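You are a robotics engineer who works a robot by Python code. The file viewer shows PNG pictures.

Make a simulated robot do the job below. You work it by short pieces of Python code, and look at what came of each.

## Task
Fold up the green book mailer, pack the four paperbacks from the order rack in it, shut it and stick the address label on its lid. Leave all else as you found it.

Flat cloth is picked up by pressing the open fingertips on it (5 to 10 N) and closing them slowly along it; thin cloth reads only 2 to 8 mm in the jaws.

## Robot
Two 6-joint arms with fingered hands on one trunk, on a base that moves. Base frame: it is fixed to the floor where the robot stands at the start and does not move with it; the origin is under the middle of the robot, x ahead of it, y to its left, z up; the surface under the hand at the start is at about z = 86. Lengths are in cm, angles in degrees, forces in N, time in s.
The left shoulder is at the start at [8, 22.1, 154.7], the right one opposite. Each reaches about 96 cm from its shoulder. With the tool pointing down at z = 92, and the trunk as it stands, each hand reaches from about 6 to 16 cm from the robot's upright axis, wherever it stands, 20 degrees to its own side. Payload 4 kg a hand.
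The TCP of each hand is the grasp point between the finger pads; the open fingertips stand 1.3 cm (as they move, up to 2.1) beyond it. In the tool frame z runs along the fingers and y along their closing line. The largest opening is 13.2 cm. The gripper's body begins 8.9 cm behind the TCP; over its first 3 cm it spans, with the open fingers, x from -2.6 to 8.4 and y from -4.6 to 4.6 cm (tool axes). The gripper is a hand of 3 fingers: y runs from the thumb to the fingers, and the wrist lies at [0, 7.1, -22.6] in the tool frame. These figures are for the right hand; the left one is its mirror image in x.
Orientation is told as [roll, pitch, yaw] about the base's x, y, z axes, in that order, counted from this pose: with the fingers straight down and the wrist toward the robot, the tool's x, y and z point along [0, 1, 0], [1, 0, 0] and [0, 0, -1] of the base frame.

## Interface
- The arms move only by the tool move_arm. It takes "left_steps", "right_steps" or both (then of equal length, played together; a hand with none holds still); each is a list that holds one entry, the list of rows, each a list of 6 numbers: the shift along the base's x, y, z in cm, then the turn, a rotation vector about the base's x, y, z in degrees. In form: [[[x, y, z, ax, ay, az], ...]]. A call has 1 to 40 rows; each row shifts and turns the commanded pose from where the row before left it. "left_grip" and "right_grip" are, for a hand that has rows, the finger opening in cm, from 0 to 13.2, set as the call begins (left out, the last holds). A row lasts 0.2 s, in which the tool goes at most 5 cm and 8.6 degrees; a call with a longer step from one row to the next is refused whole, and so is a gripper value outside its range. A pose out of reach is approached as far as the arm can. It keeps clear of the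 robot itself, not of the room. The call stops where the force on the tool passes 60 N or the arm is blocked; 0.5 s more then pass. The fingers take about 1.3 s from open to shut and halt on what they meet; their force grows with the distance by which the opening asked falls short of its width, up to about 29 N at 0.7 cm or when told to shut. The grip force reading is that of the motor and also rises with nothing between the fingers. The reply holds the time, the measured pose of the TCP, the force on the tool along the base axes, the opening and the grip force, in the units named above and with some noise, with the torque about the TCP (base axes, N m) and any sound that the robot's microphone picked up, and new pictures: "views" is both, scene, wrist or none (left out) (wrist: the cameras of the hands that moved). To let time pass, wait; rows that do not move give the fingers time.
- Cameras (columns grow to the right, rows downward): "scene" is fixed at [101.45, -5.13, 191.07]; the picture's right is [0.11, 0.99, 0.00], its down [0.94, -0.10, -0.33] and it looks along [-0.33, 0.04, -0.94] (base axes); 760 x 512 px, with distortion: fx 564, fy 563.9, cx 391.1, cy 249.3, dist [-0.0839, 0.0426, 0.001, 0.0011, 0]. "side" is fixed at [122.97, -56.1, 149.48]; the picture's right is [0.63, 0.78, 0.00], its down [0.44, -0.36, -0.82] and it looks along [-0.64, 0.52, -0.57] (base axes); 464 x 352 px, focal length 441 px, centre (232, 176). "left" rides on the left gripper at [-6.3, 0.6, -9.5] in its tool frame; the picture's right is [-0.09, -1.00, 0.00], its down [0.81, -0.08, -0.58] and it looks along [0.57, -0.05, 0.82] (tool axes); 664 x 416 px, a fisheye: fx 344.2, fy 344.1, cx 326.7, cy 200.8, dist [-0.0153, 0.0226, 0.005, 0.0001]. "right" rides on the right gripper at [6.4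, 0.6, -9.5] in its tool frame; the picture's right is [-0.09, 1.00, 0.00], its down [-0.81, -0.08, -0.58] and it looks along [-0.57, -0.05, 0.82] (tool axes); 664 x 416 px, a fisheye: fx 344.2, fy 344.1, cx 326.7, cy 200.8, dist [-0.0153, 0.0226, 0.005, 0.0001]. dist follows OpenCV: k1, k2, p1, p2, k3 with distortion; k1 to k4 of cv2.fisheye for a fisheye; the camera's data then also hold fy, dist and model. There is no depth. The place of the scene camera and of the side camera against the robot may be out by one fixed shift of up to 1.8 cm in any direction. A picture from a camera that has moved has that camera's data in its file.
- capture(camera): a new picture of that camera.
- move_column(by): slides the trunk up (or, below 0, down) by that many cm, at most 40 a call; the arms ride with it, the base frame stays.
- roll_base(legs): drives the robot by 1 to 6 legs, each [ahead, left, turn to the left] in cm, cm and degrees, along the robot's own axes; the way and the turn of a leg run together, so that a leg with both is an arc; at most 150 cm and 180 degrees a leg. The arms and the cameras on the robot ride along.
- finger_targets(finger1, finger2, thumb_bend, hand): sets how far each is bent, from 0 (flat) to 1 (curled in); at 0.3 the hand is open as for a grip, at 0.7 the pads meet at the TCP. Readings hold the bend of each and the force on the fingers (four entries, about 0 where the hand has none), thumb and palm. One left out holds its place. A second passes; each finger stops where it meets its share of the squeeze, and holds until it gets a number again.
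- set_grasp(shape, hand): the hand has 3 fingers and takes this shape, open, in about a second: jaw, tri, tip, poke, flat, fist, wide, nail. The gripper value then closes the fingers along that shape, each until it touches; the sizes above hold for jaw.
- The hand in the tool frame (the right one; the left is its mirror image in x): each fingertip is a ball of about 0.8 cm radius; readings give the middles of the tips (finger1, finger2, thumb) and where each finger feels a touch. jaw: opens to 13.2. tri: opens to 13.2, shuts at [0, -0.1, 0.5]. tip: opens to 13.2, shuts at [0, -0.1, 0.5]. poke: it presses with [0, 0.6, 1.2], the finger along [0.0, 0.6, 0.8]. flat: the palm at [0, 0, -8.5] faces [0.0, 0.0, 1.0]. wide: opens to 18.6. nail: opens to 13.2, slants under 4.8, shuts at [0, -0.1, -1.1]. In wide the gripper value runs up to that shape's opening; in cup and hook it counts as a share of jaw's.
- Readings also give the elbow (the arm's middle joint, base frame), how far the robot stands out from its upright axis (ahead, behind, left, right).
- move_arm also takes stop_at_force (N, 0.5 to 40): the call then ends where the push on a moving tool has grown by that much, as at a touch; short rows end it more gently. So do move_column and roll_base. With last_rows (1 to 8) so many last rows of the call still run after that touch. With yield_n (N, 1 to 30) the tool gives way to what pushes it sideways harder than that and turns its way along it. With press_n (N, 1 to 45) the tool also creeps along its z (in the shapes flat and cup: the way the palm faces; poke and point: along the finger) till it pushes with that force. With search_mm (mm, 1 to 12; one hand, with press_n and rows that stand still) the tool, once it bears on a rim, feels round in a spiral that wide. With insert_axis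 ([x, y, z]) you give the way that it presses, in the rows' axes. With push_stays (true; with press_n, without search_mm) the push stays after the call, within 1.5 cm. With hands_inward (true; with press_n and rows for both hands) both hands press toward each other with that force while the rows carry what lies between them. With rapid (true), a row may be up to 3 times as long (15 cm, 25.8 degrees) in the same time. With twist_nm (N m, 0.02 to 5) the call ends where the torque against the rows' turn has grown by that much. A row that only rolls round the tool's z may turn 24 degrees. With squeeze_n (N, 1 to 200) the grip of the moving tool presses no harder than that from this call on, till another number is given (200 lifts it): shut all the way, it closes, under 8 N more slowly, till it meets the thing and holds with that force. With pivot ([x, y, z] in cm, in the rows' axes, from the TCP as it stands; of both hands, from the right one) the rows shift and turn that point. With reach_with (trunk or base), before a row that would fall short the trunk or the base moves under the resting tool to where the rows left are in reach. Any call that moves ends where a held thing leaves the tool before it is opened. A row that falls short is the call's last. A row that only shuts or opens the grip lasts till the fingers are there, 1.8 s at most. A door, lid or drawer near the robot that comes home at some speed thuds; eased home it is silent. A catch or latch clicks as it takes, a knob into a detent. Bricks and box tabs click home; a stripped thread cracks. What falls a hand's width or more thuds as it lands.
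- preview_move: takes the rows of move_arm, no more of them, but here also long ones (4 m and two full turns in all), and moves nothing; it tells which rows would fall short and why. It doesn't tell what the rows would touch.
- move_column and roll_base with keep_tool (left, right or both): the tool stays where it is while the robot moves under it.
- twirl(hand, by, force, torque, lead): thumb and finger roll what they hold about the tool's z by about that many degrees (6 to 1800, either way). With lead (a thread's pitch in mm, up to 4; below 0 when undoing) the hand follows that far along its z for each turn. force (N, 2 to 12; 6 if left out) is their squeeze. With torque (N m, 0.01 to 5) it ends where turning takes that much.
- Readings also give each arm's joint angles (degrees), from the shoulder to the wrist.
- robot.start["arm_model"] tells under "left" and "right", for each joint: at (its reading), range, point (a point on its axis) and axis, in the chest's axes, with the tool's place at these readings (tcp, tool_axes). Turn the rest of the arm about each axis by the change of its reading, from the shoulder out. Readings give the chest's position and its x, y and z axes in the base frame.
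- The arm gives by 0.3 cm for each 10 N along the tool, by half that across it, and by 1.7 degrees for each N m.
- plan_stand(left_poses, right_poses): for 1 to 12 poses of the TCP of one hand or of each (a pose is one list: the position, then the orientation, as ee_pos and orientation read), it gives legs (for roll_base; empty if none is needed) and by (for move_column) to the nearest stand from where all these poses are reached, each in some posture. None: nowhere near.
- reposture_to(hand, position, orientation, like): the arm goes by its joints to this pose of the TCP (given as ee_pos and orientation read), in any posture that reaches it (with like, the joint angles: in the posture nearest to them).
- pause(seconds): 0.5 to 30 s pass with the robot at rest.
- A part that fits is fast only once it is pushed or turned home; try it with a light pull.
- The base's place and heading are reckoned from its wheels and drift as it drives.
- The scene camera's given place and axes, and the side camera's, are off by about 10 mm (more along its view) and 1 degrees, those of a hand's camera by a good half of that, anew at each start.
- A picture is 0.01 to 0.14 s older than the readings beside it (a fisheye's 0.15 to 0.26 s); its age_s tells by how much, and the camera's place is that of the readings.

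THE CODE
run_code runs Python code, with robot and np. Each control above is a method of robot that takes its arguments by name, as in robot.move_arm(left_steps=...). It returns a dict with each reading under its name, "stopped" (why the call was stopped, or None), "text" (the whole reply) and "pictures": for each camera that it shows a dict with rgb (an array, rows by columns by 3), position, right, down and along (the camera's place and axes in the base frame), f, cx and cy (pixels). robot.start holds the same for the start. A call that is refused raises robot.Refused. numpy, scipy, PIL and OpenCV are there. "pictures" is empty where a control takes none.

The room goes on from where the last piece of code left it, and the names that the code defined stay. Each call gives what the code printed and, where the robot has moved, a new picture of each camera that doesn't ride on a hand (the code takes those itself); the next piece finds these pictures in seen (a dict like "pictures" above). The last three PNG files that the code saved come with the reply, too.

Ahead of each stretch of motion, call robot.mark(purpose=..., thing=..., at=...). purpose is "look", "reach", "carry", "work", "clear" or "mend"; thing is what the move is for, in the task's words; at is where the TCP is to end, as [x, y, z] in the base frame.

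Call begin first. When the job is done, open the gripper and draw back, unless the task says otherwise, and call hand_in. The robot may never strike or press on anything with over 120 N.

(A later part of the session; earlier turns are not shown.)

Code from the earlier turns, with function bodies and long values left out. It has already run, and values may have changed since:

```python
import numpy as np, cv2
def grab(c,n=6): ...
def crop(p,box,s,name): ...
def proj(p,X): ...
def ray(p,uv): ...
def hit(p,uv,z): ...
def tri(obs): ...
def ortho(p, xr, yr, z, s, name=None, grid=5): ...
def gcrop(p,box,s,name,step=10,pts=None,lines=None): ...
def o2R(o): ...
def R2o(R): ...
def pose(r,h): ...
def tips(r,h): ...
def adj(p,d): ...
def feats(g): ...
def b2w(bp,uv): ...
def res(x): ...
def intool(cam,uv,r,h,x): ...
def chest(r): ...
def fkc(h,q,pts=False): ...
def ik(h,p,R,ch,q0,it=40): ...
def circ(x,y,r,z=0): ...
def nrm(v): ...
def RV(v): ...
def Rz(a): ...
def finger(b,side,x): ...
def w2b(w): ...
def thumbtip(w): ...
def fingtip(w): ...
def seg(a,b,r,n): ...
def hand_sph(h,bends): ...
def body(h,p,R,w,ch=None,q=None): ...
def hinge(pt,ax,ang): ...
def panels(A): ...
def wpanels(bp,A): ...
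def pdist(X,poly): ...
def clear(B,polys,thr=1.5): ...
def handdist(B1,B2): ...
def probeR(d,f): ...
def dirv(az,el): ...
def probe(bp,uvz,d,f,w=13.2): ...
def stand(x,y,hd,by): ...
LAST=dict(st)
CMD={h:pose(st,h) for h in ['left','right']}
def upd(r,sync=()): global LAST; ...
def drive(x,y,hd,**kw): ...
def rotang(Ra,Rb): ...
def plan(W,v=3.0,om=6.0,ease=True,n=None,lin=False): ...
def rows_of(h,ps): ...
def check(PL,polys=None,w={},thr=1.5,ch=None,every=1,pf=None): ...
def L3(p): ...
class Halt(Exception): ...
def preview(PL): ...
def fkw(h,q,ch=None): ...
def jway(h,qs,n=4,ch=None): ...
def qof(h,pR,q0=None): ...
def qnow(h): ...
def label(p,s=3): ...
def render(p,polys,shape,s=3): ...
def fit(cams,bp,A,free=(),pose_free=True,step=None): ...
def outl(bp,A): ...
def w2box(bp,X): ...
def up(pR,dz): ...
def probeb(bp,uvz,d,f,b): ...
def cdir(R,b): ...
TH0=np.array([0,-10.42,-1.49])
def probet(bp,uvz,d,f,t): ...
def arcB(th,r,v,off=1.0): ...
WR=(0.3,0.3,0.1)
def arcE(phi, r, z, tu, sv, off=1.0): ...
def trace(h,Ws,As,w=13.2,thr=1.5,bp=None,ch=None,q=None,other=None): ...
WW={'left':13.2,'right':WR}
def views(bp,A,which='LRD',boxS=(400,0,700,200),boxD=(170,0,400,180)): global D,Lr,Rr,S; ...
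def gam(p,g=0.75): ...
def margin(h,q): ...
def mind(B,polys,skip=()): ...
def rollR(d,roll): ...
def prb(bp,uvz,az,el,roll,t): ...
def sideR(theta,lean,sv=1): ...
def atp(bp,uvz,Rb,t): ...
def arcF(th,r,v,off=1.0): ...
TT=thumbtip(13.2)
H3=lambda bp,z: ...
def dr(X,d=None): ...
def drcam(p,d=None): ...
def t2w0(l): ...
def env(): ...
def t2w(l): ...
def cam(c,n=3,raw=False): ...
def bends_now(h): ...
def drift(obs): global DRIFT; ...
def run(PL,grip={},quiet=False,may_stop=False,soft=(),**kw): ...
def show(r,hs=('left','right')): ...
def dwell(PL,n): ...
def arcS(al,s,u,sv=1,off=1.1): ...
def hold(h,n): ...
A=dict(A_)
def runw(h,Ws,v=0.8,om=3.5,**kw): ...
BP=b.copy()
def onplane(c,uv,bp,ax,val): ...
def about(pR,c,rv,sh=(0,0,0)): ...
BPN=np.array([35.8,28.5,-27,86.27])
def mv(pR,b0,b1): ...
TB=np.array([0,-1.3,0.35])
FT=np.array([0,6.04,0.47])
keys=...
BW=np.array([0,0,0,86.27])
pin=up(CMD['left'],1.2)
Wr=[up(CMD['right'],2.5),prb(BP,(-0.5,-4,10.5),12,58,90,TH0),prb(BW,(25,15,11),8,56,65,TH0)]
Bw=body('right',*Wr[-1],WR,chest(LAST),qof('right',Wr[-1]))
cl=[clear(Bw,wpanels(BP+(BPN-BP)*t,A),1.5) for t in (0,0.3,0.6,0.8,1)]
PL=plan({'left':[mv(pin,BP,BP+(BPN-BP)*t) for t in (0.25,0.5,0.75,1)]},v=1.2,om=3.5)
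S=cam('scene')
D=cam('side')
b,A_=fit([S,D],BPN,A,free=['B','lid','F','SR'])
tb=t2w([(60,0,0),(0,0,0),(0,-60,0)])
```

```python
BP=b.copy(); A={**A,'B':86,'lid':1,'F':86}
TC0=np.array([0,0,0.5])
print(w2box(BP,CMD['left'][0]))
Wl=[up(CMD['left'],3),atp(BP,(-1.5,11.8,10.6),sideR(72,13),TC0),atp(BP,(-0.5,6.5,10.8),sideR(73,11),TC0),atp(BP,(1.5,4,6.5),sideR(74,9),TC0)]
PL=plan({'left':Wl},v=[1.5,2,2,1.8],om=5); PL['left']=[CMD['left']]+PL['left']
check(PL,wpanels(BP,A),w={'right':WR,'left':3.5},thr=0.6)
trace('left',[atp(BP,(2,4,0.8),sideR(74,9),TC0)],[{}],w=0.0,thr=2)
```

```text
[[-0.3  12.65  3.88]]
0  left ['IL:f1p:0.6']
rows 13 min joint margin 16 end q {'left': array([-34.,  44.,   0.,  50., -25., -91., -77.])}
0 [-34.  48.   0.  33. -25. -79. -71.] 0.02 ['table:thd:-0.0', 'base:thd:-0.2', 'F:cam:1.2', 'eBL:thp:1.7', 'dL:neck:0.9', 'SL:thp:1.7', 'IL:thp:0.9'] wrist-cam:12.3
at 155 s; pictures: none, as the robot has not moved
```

```python
PL=plan({'left':Wl[:3]},v=[1.5,2,2],om=5); PL['left']=[CMD['left']]+PL['left']
robot.mark(purpose='reach',thing='green book mailer',at=L3(atp(BP,(2,4,0.8),sideR(74,9),TC0)[0]))
r=run(PL,grip={'left':3.5},may_stop=True)
Lr=cam('left',6); gcrop(gam(Lr,0.5),(0,0,664,416),2,'a.png',50); gcrop(gam(Lr,0.5),(0,0,664,416),2,'b.png',50,lines=outl(BP,A))
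```

```text
off left [-0.33  0.11  0.01] 0.1
t 158.6 stopped: None base [-25.3, 41.87, 3.2] chestz 142.49
  left [37.46, 34.15, 97.55] [11.1, -17.1, -111.4] F [0.6, -0.2, -0.5] w 3.49 gf 0.1 [0.0, 0.1, 0.0, 0.1, 0.0, 0.0] q [ -32.   36.    0.   71.  -25. -100.  -83.]
at 159 s; pictures: scene, side, a.png, b.png
```

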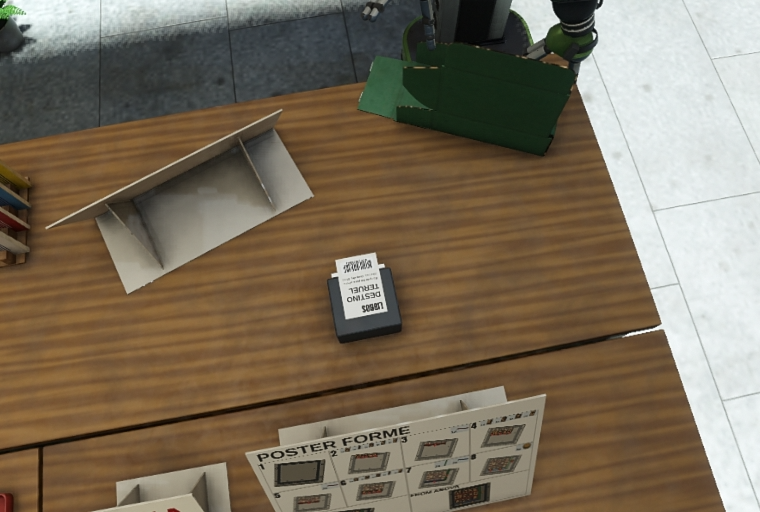

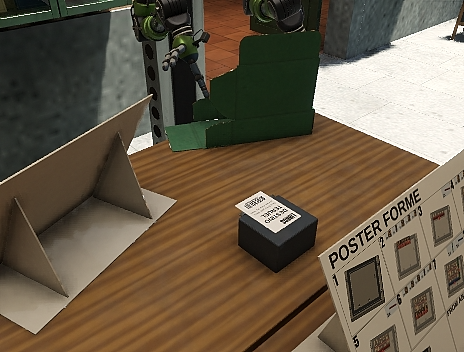

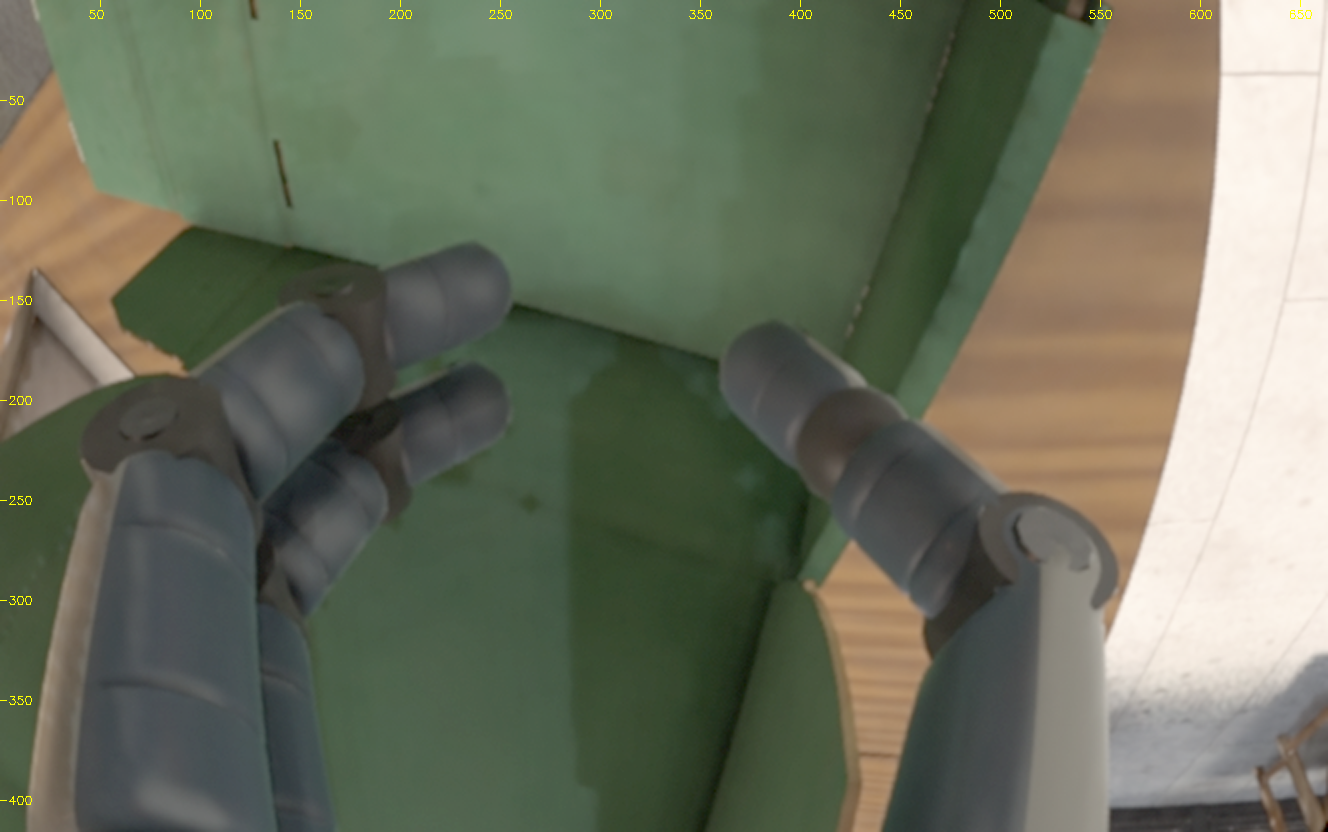

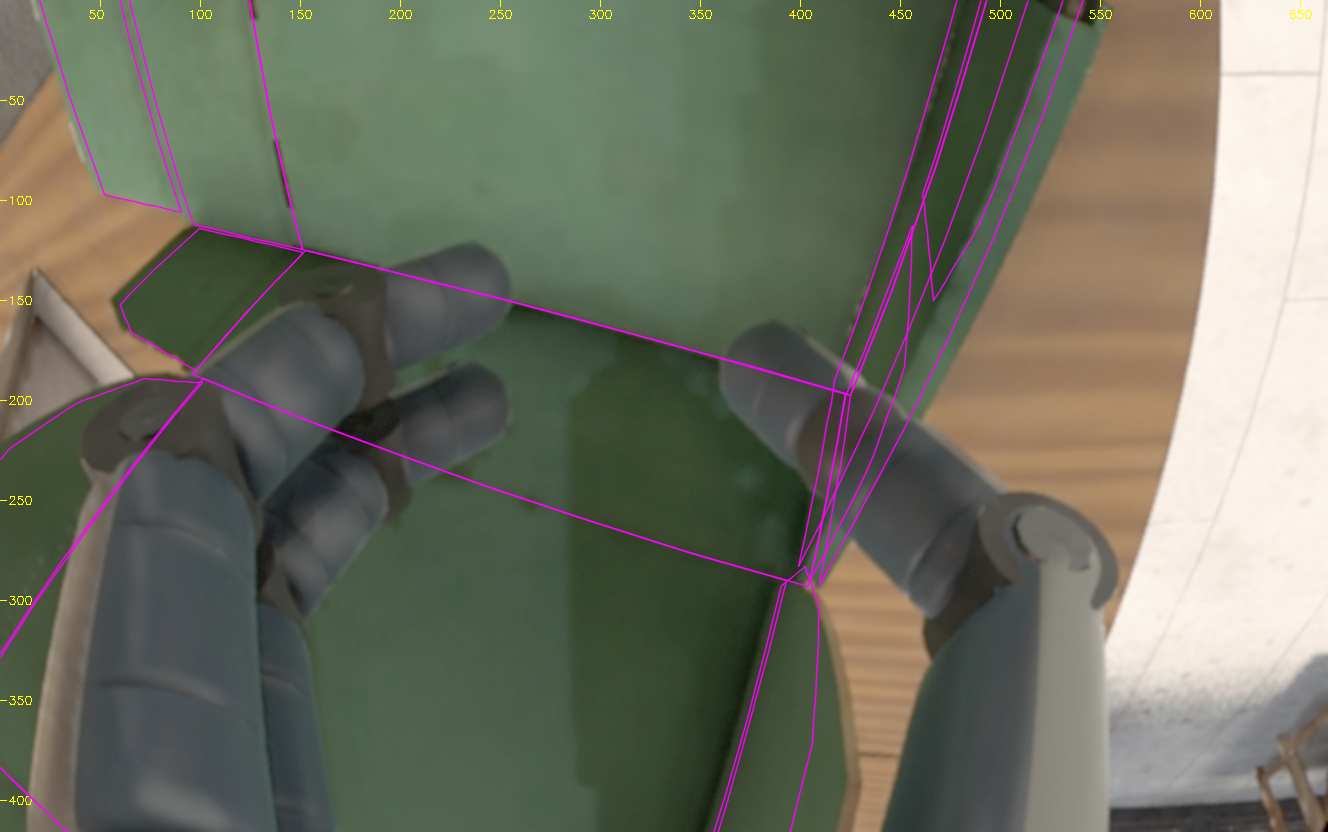

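```python
gcrop(gam(Lr,0.5),(400,0,520,190),6,'c.png',10)
robot.mark(purpose='reach',thing='green book mailer',at=L3(atp(BP,(2,4,0.8),sideR(74,9),TC0)[0]))
r=drive(-23.5,35,-16,keep_tool='both')
S=cam('scene'); D=cam('side'); tp=np.r_[tips(LAST,'left'),tips(LAST,'right')]
gcrop(gam(S),(330,0,620,130),4.5,'a.png',10,pts=tp); gcrop(gam(D),(140,0,340,130),6,'b.png',10,pts=tp)
print(proj(S,tp),proj(D,tp))
```

```text
t 162.2 stopped: None base [-23.4, 35.34, -16.5] chestz 142.58
  left [37.33, 33.91, 97.61] [11.1, -17.0, -111.5] F [0.3, -0.1, 0.0] w 3.49 gf 0.1 [0.0, 0.0, 0.0, 0.0, 0.0, 0.1] q [  -7.   17.    0.  102.  -25. -109.  -92.]
  right [26.0, 6.65, 103.17] [45.8, -47.9, -89.8] F [0.1, 0.1, 0.9] w 16.41 gf 0.0 [0.1, 0.0, 0.0, 0.1, 0.0, 0.1] q [-20.  -5.   0. 126.   0. -87.  60.]
[[522.98  74.42]
 [522.09  82.8 ]
 [544.91  87.99]
 [370.46  16.82]
 [362.86  14.41]
 [429.31  45.76]] [[273.05  87.69]
 [276.49  89.4 ]
 [289.76  91.07]
 [170.45  64.39]
 [162.97  67.76]
 [204.83  95.85]]
at 162 s; pictures: scene, side, c.png, a.png, b.png
```

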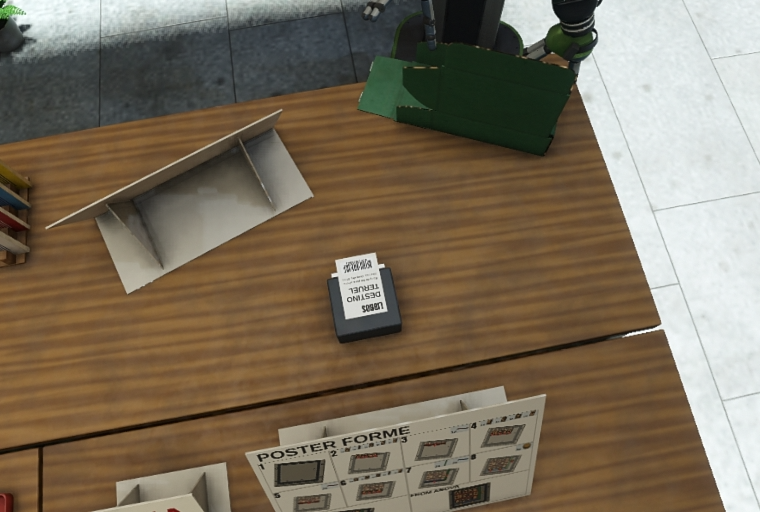

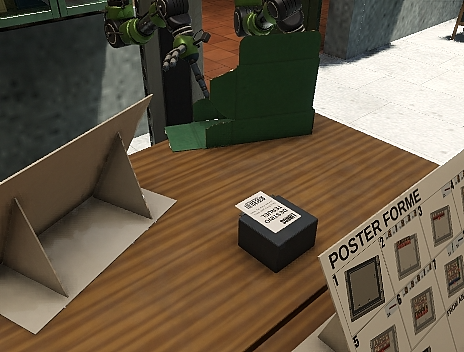

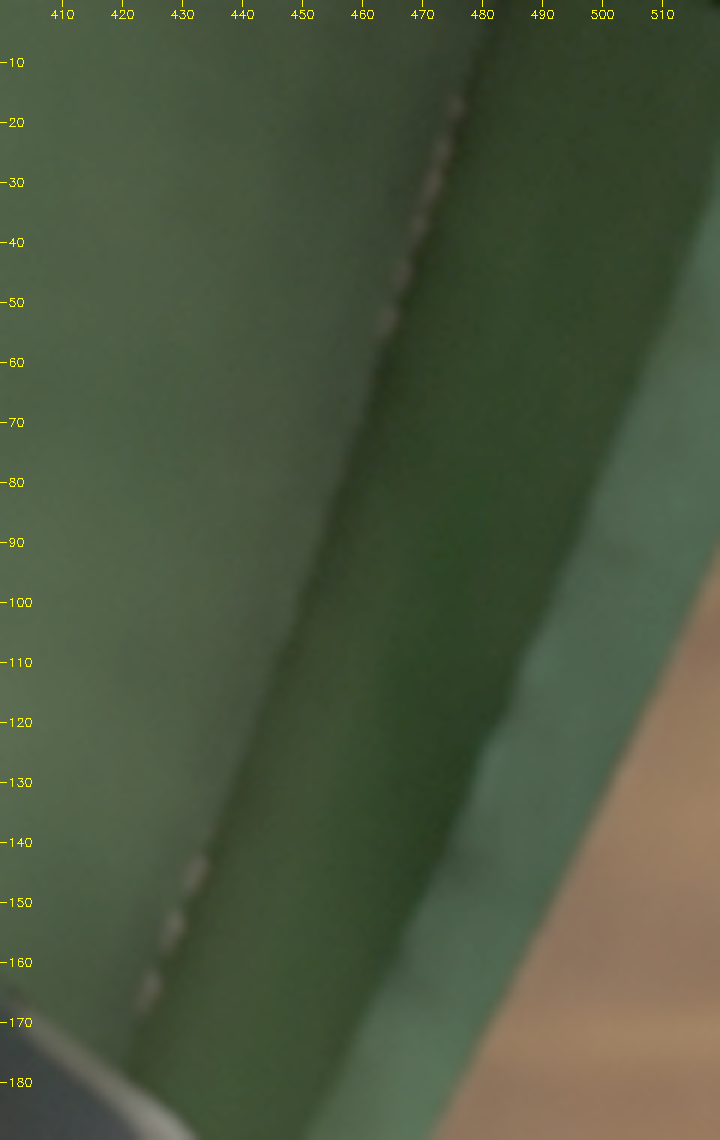

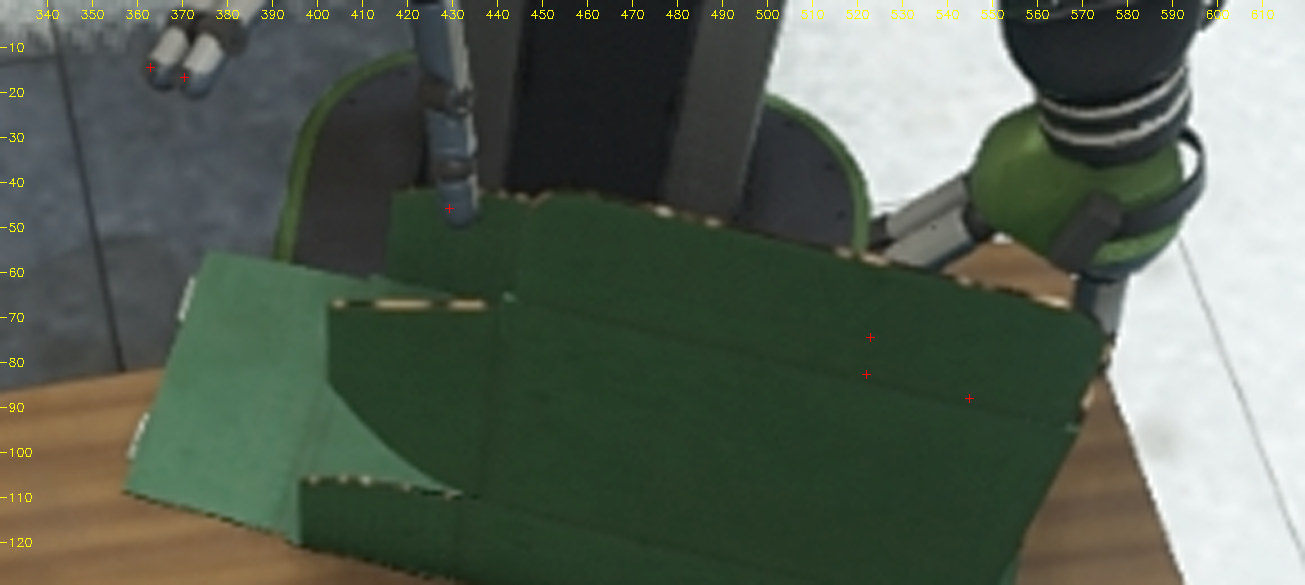

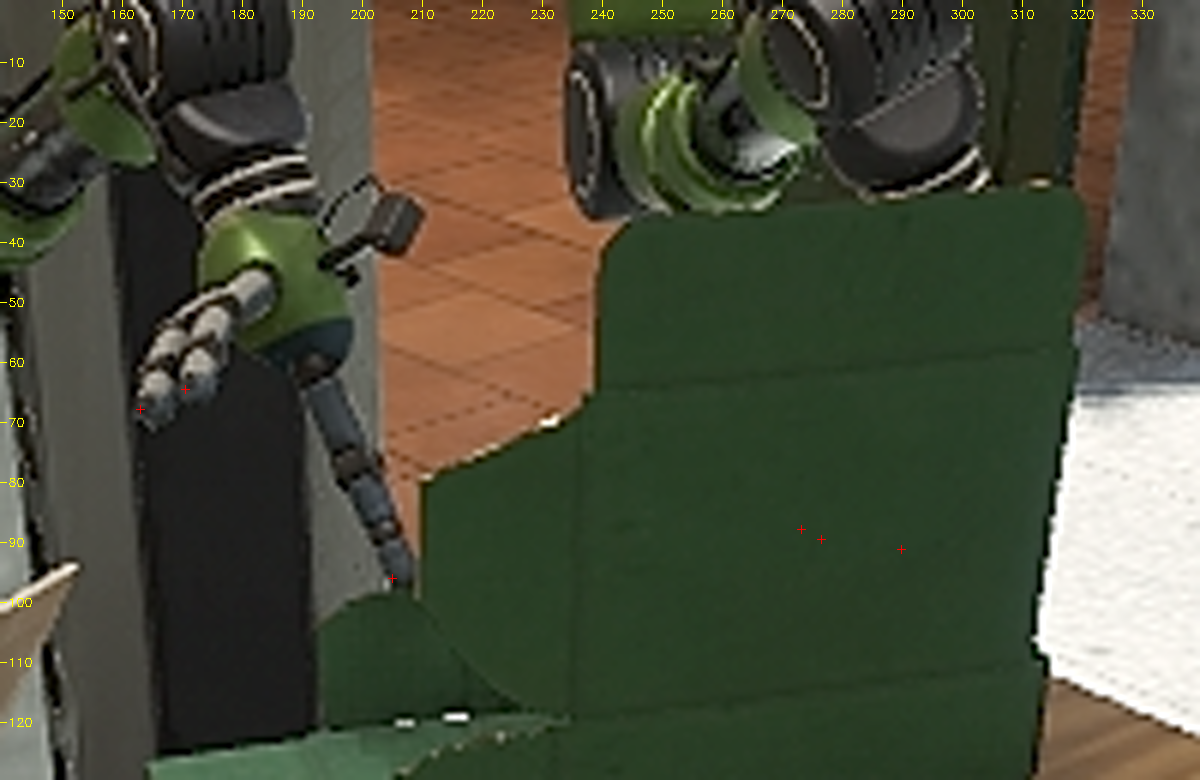

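```python
drift([('scene','right',0,(373,17.3)),('scene','right',1,(365.3,15)),('scene','right',2,(431.3,46)),('side','right',0,(172,64.5)),('side','right',1,(164.6,68)),('side','right',2,(205.8,96))])
S=cam('scene'); D=cam('side'); BP,A_=fit([S,D],BP,A,free=['B','lid','F'])
A.update(B=A_['B'],lid=A_['lid'],F=86)
Wl=[atp(BP,(1.2,4,6.5),sideR(74,10),TC0),atp(BP,(1.6,3.6,1.4),sideR(75,10),TC0)]
PL=plan({'left':Wl},v=[1.6,1.4],om=5); check(PL,wpanels(BP,A),w={'right':WR,'left':0.0},thr=0.7)
r=run(PL,grip={'left':0.0},squeeze_n=200)
r=hold('left',18)
Lr=cam('left',6); gcrop(gam(Lr,0.45),(0,0,664,416),2,'a.png',50); gcrop(gam(Lr,0.45),(0,0,664,416),1.5,'b.png',50,lines=outl(BP,A)); print(w2box(BP,Lr['position']))
```

```text
drift [ 0.07  0.06 -0.11] res [-0.23  0.05 -0.22 -0.04 -0.03  0.03  0.16 -0.25  0.06 -0.37  0.37 -0.36 -0.2 ]
fit [ 35.62  27.31 -22.2   86.27] {'B': 87, 'lid': -2, 'dL': 88, 'eBL': 90, 'F': 92, 'eFL': 90, 'SL': 90, 'IL': 180}
9  left ['table:thd:0.6', 'base:thd:0.4']
rows 10 min joint margin 7 end q {'left': array([-12.,  19.,   0.,  82., -26., -95., -83.])}
t 165.7 stopped: None base [-23.4, 35.34, -16.5] chestz 142.58
  left [38.44, 30.11, 88.16] [10.0, -14.9, -112.1] F [-0.9, -0.5, -0.1] w 0.01 gf 28.7 [0.0, 0.1, 0.0, 0.0, 0.0, 0.0] q [-12.  18.   0.  84. -26. -96. -83.]
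t 167.0 stopped: None base [-23.41, 35.34, -16.5] chestz 142.52
  left [38.38, 29.98, 87.61] [10.1, -15.1, -112.2] F [-3.4, -1.7, 20.0] w 0.01 gf 29.2 [29.9, 0.0, 0.0, 0.0, 0.0, 0.1] q [-12.  19.   0.  82. -26. -94. -83.]
  right [25.74, 6.53, 103.2] [45.9, -47.9, -89.9] F [-0.1, 0.1, 0.1] w 16.41 gf 0.1 [0.1, 0.0, 0.0, 0.1, 0.0, 0.0] q [-20.  -5.   0. 126.   0. -87.  60.]
[[-6.18  5.67  9.01]]
at 167 s; pictures: scene, side, a.png, b.png
```

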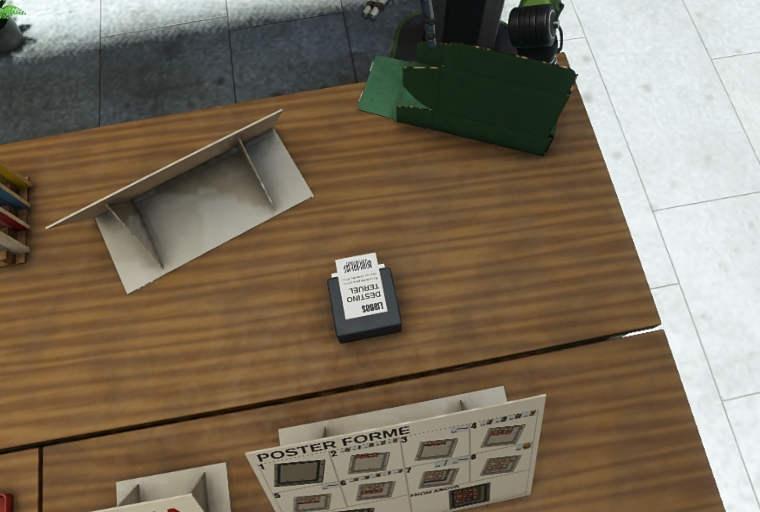

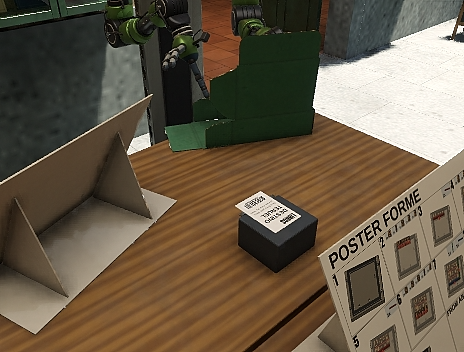

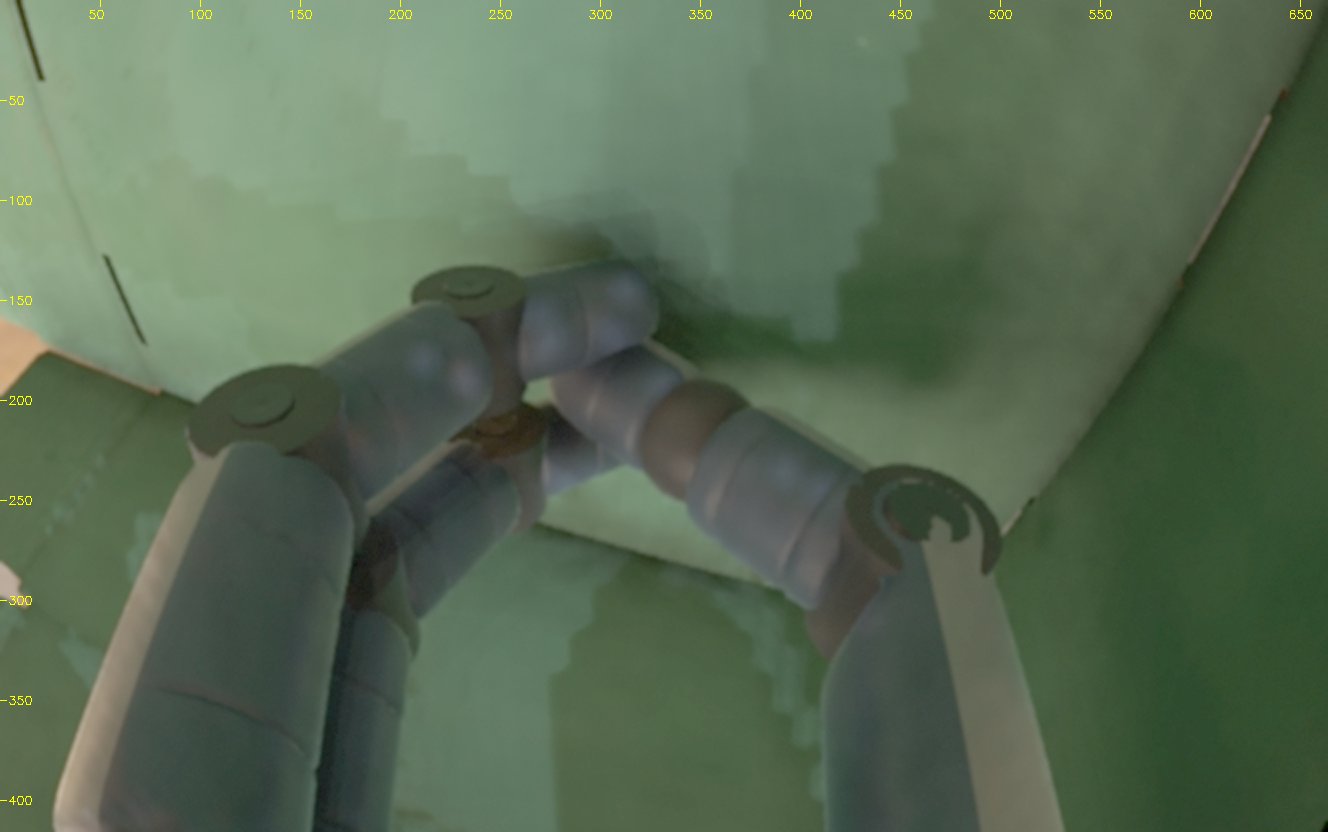

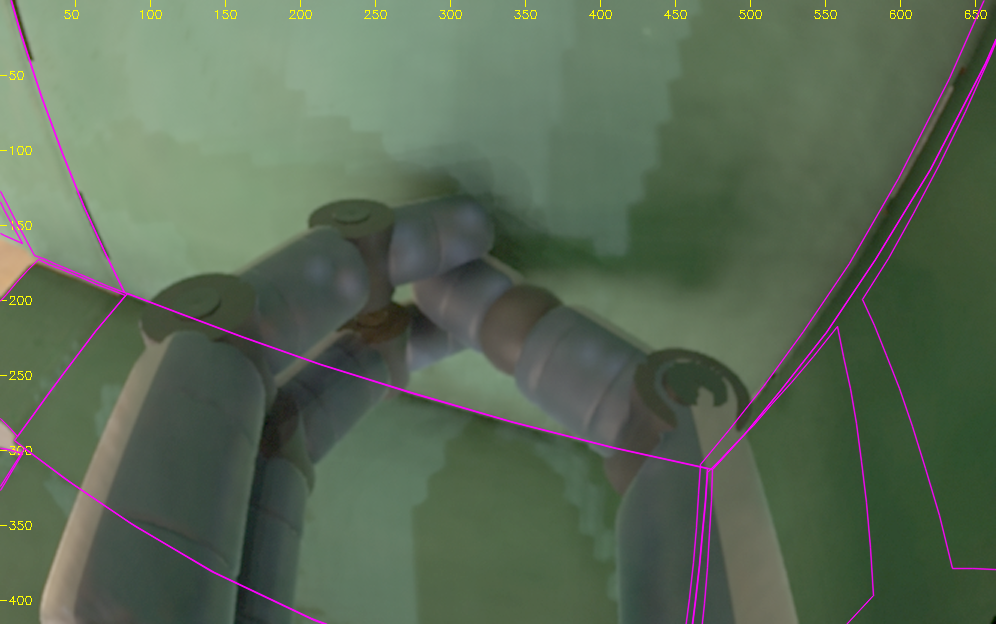

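```python
Lr=cam('left',12)
def stretch(p,box,s,name,g=0.7):
    a=p['rgb'][box[1]:box[3],box[0]:box[2]].astype(float); lo,hi=np.percentile(a,0.2),np.percentile(a,99.9); q=dict(p)
    q['rgb']=(np.clip((p['rgb'].astype(float)-lo)/(hi-lo),0,1)**g*255).astype(np.uint8); gcrop(q,box,s,name,10)
stretch(Lr,(570,20,664,160),8,'a.png'); stretch(Lr,(480,225,545,290),10,'b.png')
print(onplane(Lr,[(641,46),(633,58),(595,131),(589,142),(636,60),(598,132)],BP,2,0.0))
```

```text
[[-5.58 11.9   0.  ]
 [-5.18 11.83  0.  ]
 [-2.68 11.84  0.  ]
 [-2.26 11.85  0.  ]
 [-5.17 11.95  0.  ]
 [-2.69 11.95  0.  ]]
at 167 s; pictures: a.png, b.png
```

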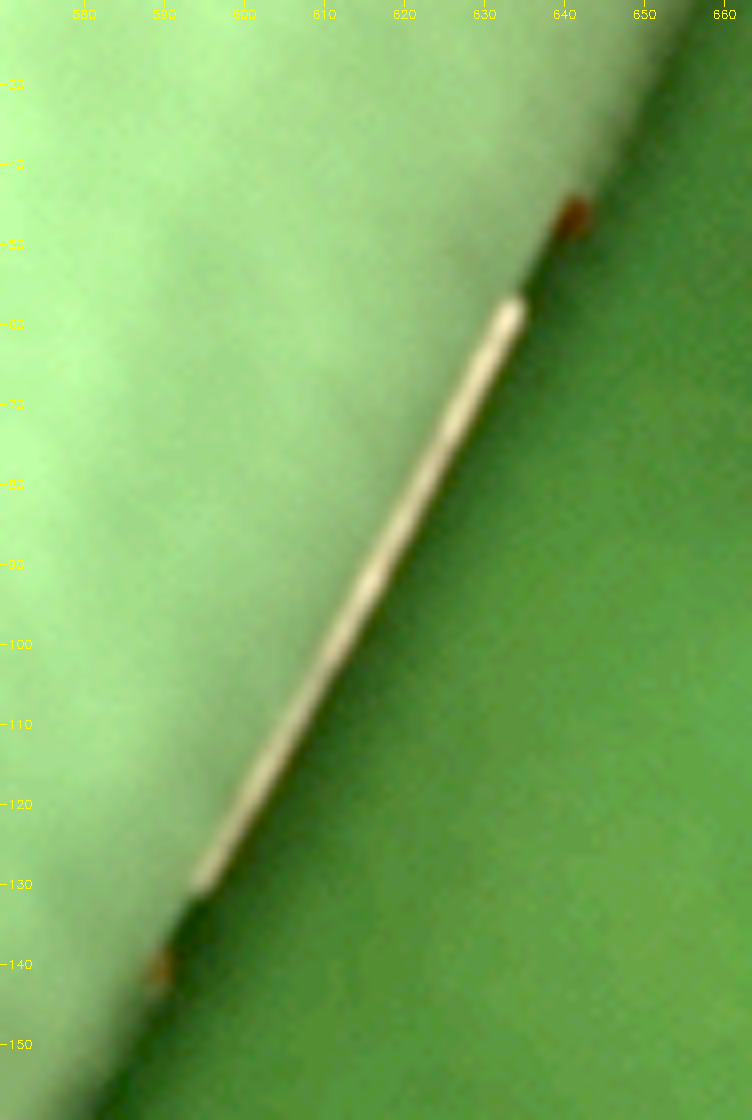

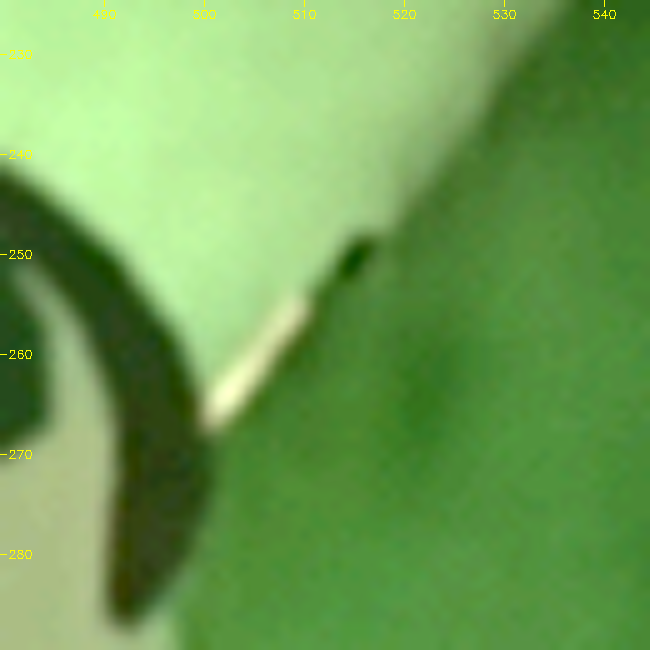

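```python
WW['left']=0.0
CMD['right']=pose(LAST,'right')
print(w2box(BP,tips(LAST,'right')))
phs=[0,30,60,90,118]
Wg=[prb(BP,(-11.5,-17.5,9.5),50,38,25,TT),prb(BP,(-11.8,-17.6,4),55,28,10,TT)]+[prb(BP,arcE(p_,5.6,3.2,-1,-1),a,25,ro,TT) for p_,a,ro in zip(phs,[57,62,70,80,86],[8,5,0,0,0])]
trace('right',Wg,[{},{}]+[{'eFR':p_} for p_ in phs])
A2={'eFR':88}
We=[prb(BP,(-1.5,-18,4),84,25,0,TT),prb(BP,(4.5,-23,4),84,25,0,TT),prb(BP,(10,-22.5,3.7),86,25,0,TT),prb(BP,arcE(0,5.8,3.3,1,-1,2.0),88,25,0,TT)]+[prb(BP,arcE(p_,5.6,3.0,1,-1),a,e,0,TT) for p_,a,e in zip(phs[1:],[86,80,72,66],[22,22,24,25])]
trace('right',We,[A2]*4+[{**A2,'eBR':p_} for p_ in phs[1:]],q=qof('right',Wg[-1]))
```

```text
[[  1.58 -26.77  22.75]
 [  0.42 -28.63  21.61]
 [ -5.24 -16.29   9.85]]
0 [  0. -27.   0. 128.  38. -64. -25.] 0.01 [] f1d-wrist:16.6
1 [ 11. -25.   0. 110.  60. -61. -70.] 0.02 [] f1d-wrist:18.6
2 [ 13. -19.   0. 102.  65. -63. -77.] 0.0 ['eFR:thd:-0.2'] f1d-wrist:18.5
3 [ 13. -12.   0.  96.  65. -69. -82.] 0.0 ['eFR:thd:-0.1'] f1d-wrist:17.4
4 [ 12.  -3.   0.  87.  65. -75. -89.] 0.0 ['eFR:thd:0.0'] thd-f1p:15.2
5 [  9.   6.   0.  77.  65. -81. -94.] 0.01 ['eFR:thd:0.2'] thd-f1p:12.4
6 [  6.  10.   0.  72.  65. -83. -96.] 0.0 ['eFR:thd:0.4'] thd-f1p:9.8
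0 [ 16.  11.   0.  72.  64. -90. -98.] 0.01 [] thd-f1p:17.1
1 [  20.   24.    0.   52.   63.  -92. -105.] 0.0 [] thd-f2p:22.3
2 [  18.   45.    0.   16.   64.  -84. -120.] 0.64 [] thd-f2p:23.0
3 [  13.   42.    0.   22.   64.  -83. -116.] 1.09 ['eBR:thm:0.7'] thd-f2p:18.8
4 [  14.   31.    0.   37.   68.  -85. -112.] 0.01 ['eBR:thd:-0.1'] thd-f2p:17.2
5 [  12.   18.    0.   58.   69.  -82. -102.] 0.0 ['eBR:thd:0.1'] thd-f2p:15.2
6 [  8.   8.   0.  73.  67. -72. -92.] 0.0 ['eBR:thd:0.2'] thd-f2p:12.5
7 [  3.   4.   0.  78.  65. -63. -85.] 0.0 ['eFR:thm:1.3', 'eBR:thd:0.3'] thd-f2p:9.8
at 167 s; pictures: none, as the robot has not moved
```

```python
Wg[-1]=prb(BP,arcE(117,5.6,3.2,-1,-1),86,25,0,TT)
We=[prb(BP,(-1.5,-18,4),82,26,0,TT),prb(BP,(4.5,-23,4),78,28,0,TT),prb(BP,(10.2,-22.3,3.7),78,30,0,TT),prb(BP,arcE(0,5.8,3.4,1,-1,2.1),80,30,0,TT)]+[prb(BP,arcE(p_,5.6,3.0,1,-1),a,e,0,TT) for p_,a,e in zip([30,60,90,117],[82,78,72,68],[25,22,24,25])]
trace('right',We[1:5],[A2]*3+[{**A2,'eBR':30}],q=qof('right',Wg[-1]),thr=2.5)
PL=dwell(plan({'right':Wg},v=[2.5,2.2,1.5,1.3,1.3,1.3,1.1],om=6),2)
robot.mark(purpose='work',thing='green book mailer',at=L3(Wg[-1][0]))
r=run(PL,grip={'right':13.2}); print(r['left_contact_force'])
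PL=plan({'right':We[:3]},v=2.3,om=5)
robot.mark(purpose='reach',thing='green book mailer',at=L3(We[3][0]))
r=run(PL); A['eFR']=87; WW['right']=13.2
views(BP,A,'RSL',boxS=(320,0,620,180))
```

```text
0 [ 20.  18.   0.  64.  62. -88. -98.] 0.0 [] f1d-wrist:22.0
1 [  17.   29.    0.   48.   60.  -83. -101.] 0.0 ['eBR:thd:2.2'] f1d-wrist:22.7
2 [  12.   30.    0.   46.   61.  -80. -100.] 0.0 ['eBR:thm:0.5', 'dR:f1d:1.0'] thd-f2p:18.8
3 [  13.   24.    0.   50.   65.  -83. -104.] 0.0 ['table:thm:2.1', 'eBR:thd:-0.1', 'SR:thm:1.9', 'IR:thm:2.0'] thd-f2p:17.2
t 173.5 stopped: None base [-23.4, 35.34, -16.5] chestz 142.47
  right [28.34, 16.57, 96.61] [179.8, -75.3, -115.8] F [-0.3, -1.0, 0.2] w 13.19 gf 0.0 [0.0, 0.1, 0.1, 0.0, 0.8, 0.1] q [  6.   9.   0.  73.  65. -83. -95.]
[-2.2, -1.3, 17.2]
  off right [ 0.2   0.09 -0.15] 0.3
t 176.3 stopped: None base [-23.41, 35.34, -16.5] chestz 142.43
  right [35.88, 1.49, 97.12] [179.7, -80.2, -123.7] F [0.6, -0.3, 0.2] w 13.19 gf 0.0 [0.0, 0.0, 0.0, 0.1, 0.1, 0.0] q [  17.   28.    0.   50.   60.  -84. -100.]
at 176 s; pictures: scene, side, a.png, b.png, c.png
```

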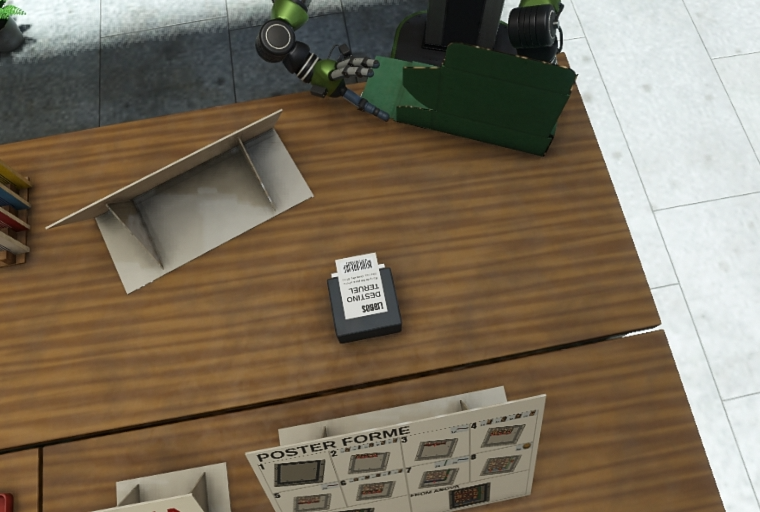

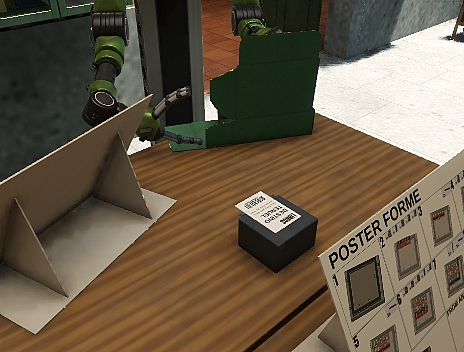

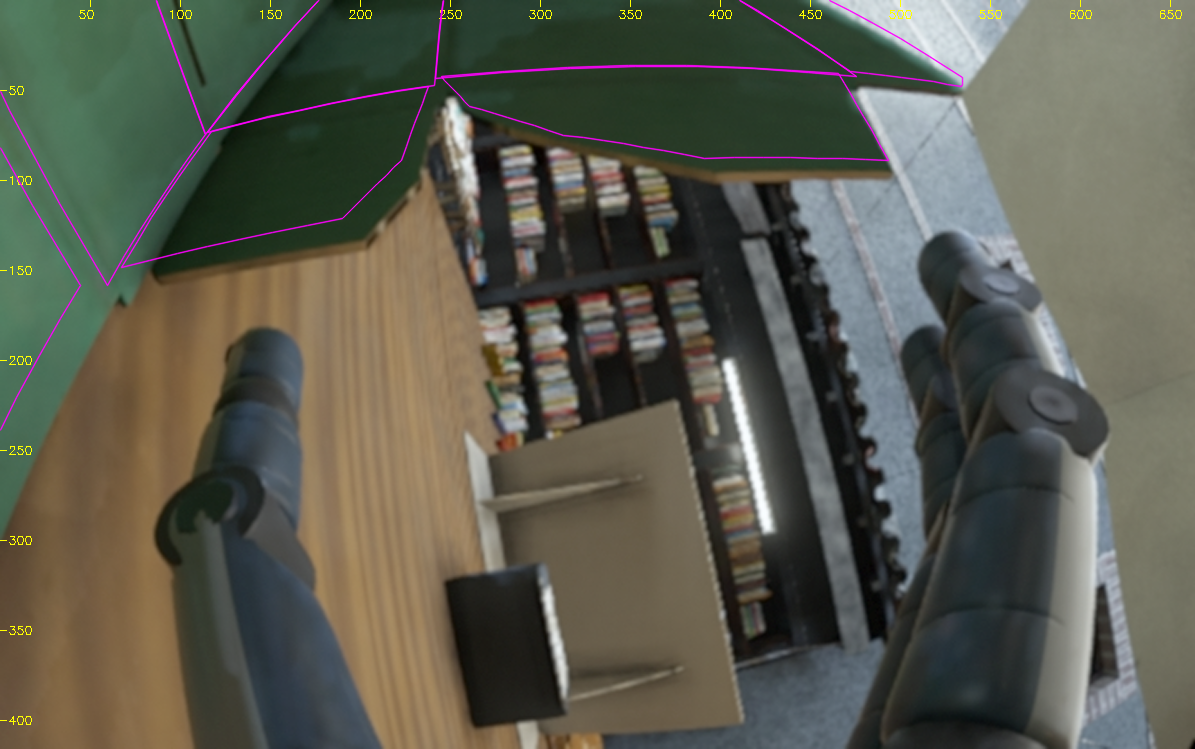

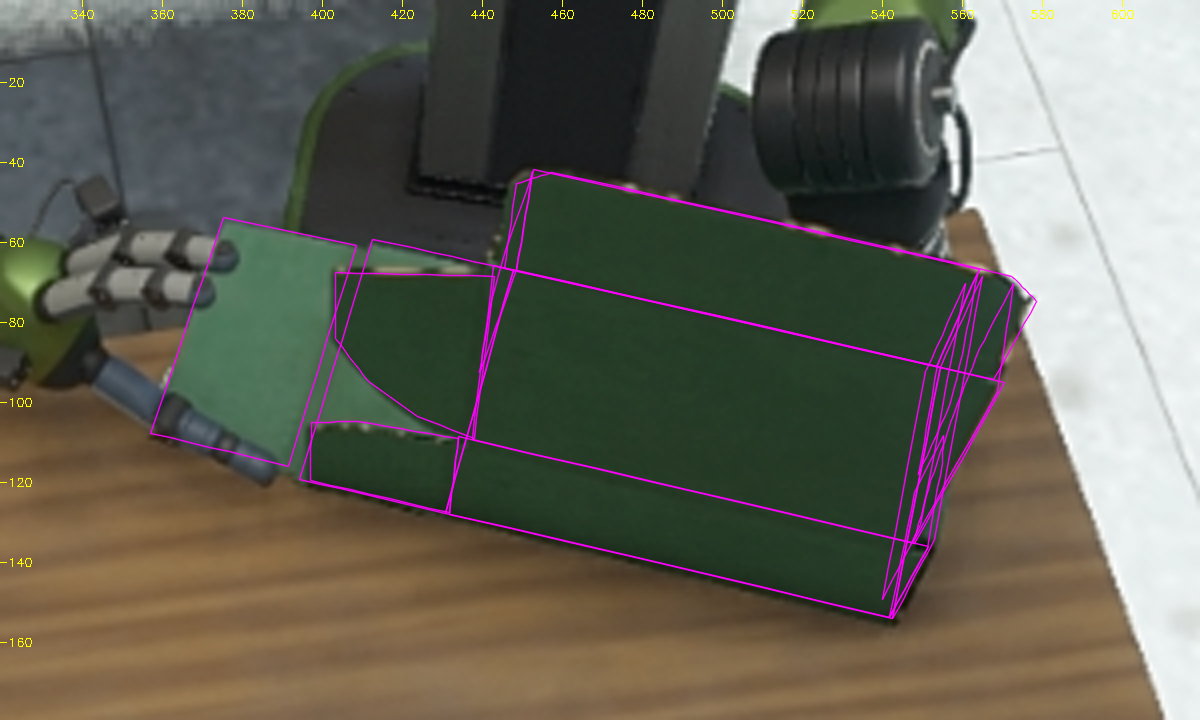

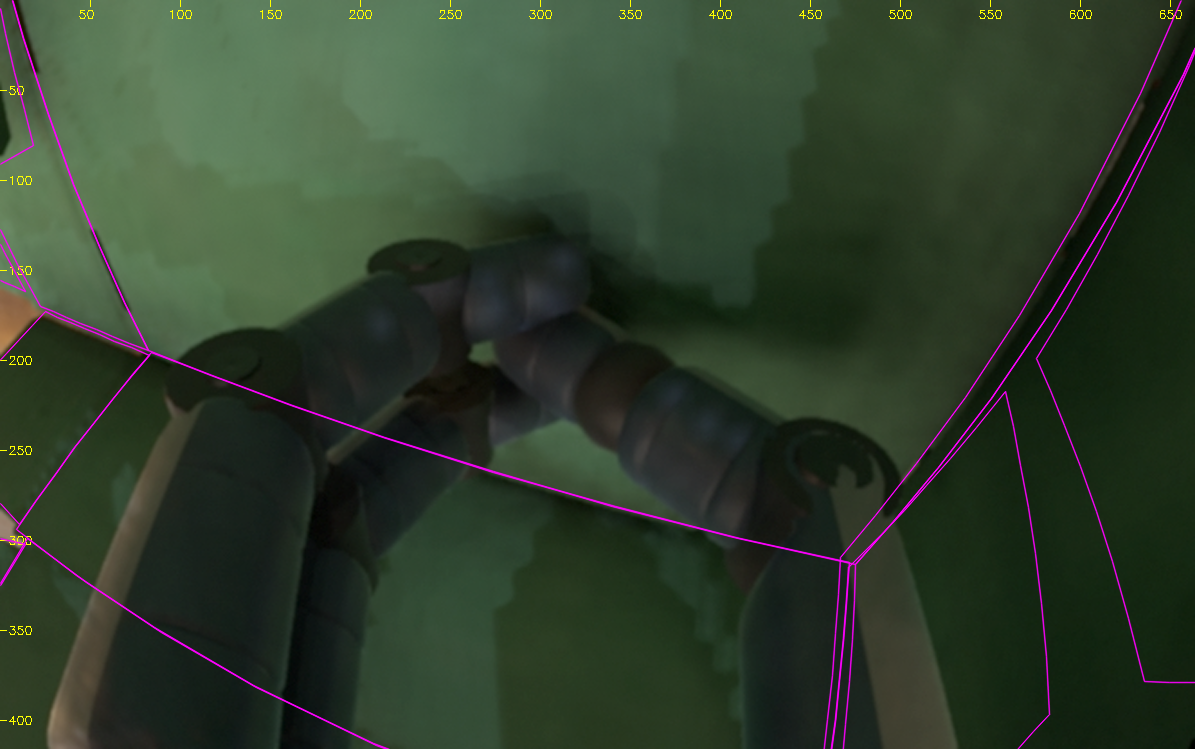

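```python
import inspect
print(BP,A)
for i,w in enumerate(We):
    print(i,np.round(w[0],2),np.round(w2box(BP,thumbtip(w)),2) if 'w2box' in globals() else '')
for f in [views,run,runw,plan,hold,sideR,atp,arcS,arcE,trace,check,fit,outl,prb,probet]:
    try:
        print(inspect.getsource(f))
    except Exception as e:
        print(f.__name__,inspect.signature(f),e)
```

```text
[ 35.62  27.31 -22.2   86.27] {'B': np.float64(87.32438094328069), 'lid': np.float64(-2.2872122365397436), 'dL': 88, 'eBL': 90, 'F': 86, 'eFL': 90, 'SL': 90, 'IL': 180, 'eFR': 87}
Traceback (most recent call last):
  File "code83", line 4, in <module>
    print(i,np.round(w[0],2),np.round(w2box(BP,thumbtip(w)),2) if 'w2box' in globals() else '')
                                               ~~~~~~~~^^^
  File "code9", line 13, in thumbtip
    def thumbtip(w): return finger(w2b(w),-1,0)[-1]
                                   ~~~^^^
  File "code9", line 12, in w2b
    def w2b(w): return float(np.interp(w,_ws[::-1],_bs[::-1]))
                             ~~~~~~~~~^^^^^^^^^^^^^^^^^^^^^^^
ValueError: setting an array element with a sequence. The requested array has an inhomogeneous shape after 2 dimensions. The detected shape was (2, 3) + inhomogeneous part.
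at 176 s; pictures: none, as the robot has not moved
```

```python
for i,w in enumerate(We):
    print(i,np.round(w[0],2),np.round(w2box(BP,w[0]+w[1]@TT),2))
```

```text
0 [26.32  9.3  97.43] [[ -1.5 -18.    4. ]]
1 [30.    2.69 97.5 ] [[  4.5 -23.    4. ]]
2 [35.68  1.4  97.27] [[ 10.2 -22.3   3.7]]
3 [37.39  5.44 96.97] [[ 10.2 -17.9   3.4]]
4 [33.56  6.8  96.39] [[  6.17 -17.45   3.  ]]
5 [31.62  9.06 96.26] [[  3.75 -15.77   3.  ]]
6 [31.4  12.36 96.35] [[  2.5 -13.1   3. ]]
7 [32.5  14.96 96.39] [[  2.66 -10.45   3.  ]]
at 176 s; pictures: none, as the robot has not moved
```

```python
print(LAST['text'])
views(BP,A,'RSD')
```

```text
clock: 176.3
left_ee_pos: [38.4, 29.97, 87.6]
left_orientation: [10.0, -15.0, -112.2]
left_contact_force: [-2.1, -0.8, 17.5]
left_still pressing with: 18
left_wrist_torque: [0.05, 0.28, 0.01]
left_width: 0.01
left_finger_force: 29.1
left_shape: jaw
left_bend: [0.73, 0.73, 0.74]
left_finger forces: [28.2, 0.0, 0.0, 0.1, 0.1, 0.0]
left_fingertips: [[-1.2, 0.22, 0.15], [1.25, 0.03, 0.24], [0.05, 0.18, -0.08]]
left_touch: [[-1.15, 0.17, 0.54], -, -]
left_joint angles: [-11.7, 18.4, 0.0, 82.4, -26.0, -94.7, -82.7]
left_elbow: [4.41, 46.95, 107.91]
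right_ee_pos: [35.88, 1.49, 97.12]
right_orientation: [179.7, -80.2, -123.7]
right_contact_force: [0.6, -0.3, 0.2]
right_wrist_torque: [0.01, 0.03, 0.03]
right_width: 13.19
right_finger_force: 0.0
right_shape: jaw
right_bend: [0.3, 0.3, 0.26]
right_finger forces: [0.0, 0.0, 0.0, 0.1, 0.1, 0.0]
right_fingertips: [[1.2, 7.41, 0.54], [-1.27, 7.42, 0.46], [0.01, -7.5, 0.41]]
right_joint angles: [17.0, 28.0, 0.0, 50.0, 60.4, -83.5, -100.1]
right_elbow: [-4.78, 0.28, 111.03]
right joints allow a turn about the tool's z of: [30.0, -70.0]
trunk travel left (down, up): [-67.8, 16.2]
robot x, y, heading: [-23.41, 35.34, -16.5]
stands out: [68.4, 29.0, 30.4, 44.2]
chest position: [-23.37, 35.12, 142.43]
chest axes: [[0.9589, -0.2837, -0.001], [0.2837, 0.9589, 0.0011], [0.0006, -0.0013, 1.0]]
at 176 s; pictures: a.png, b.png, c.png
```

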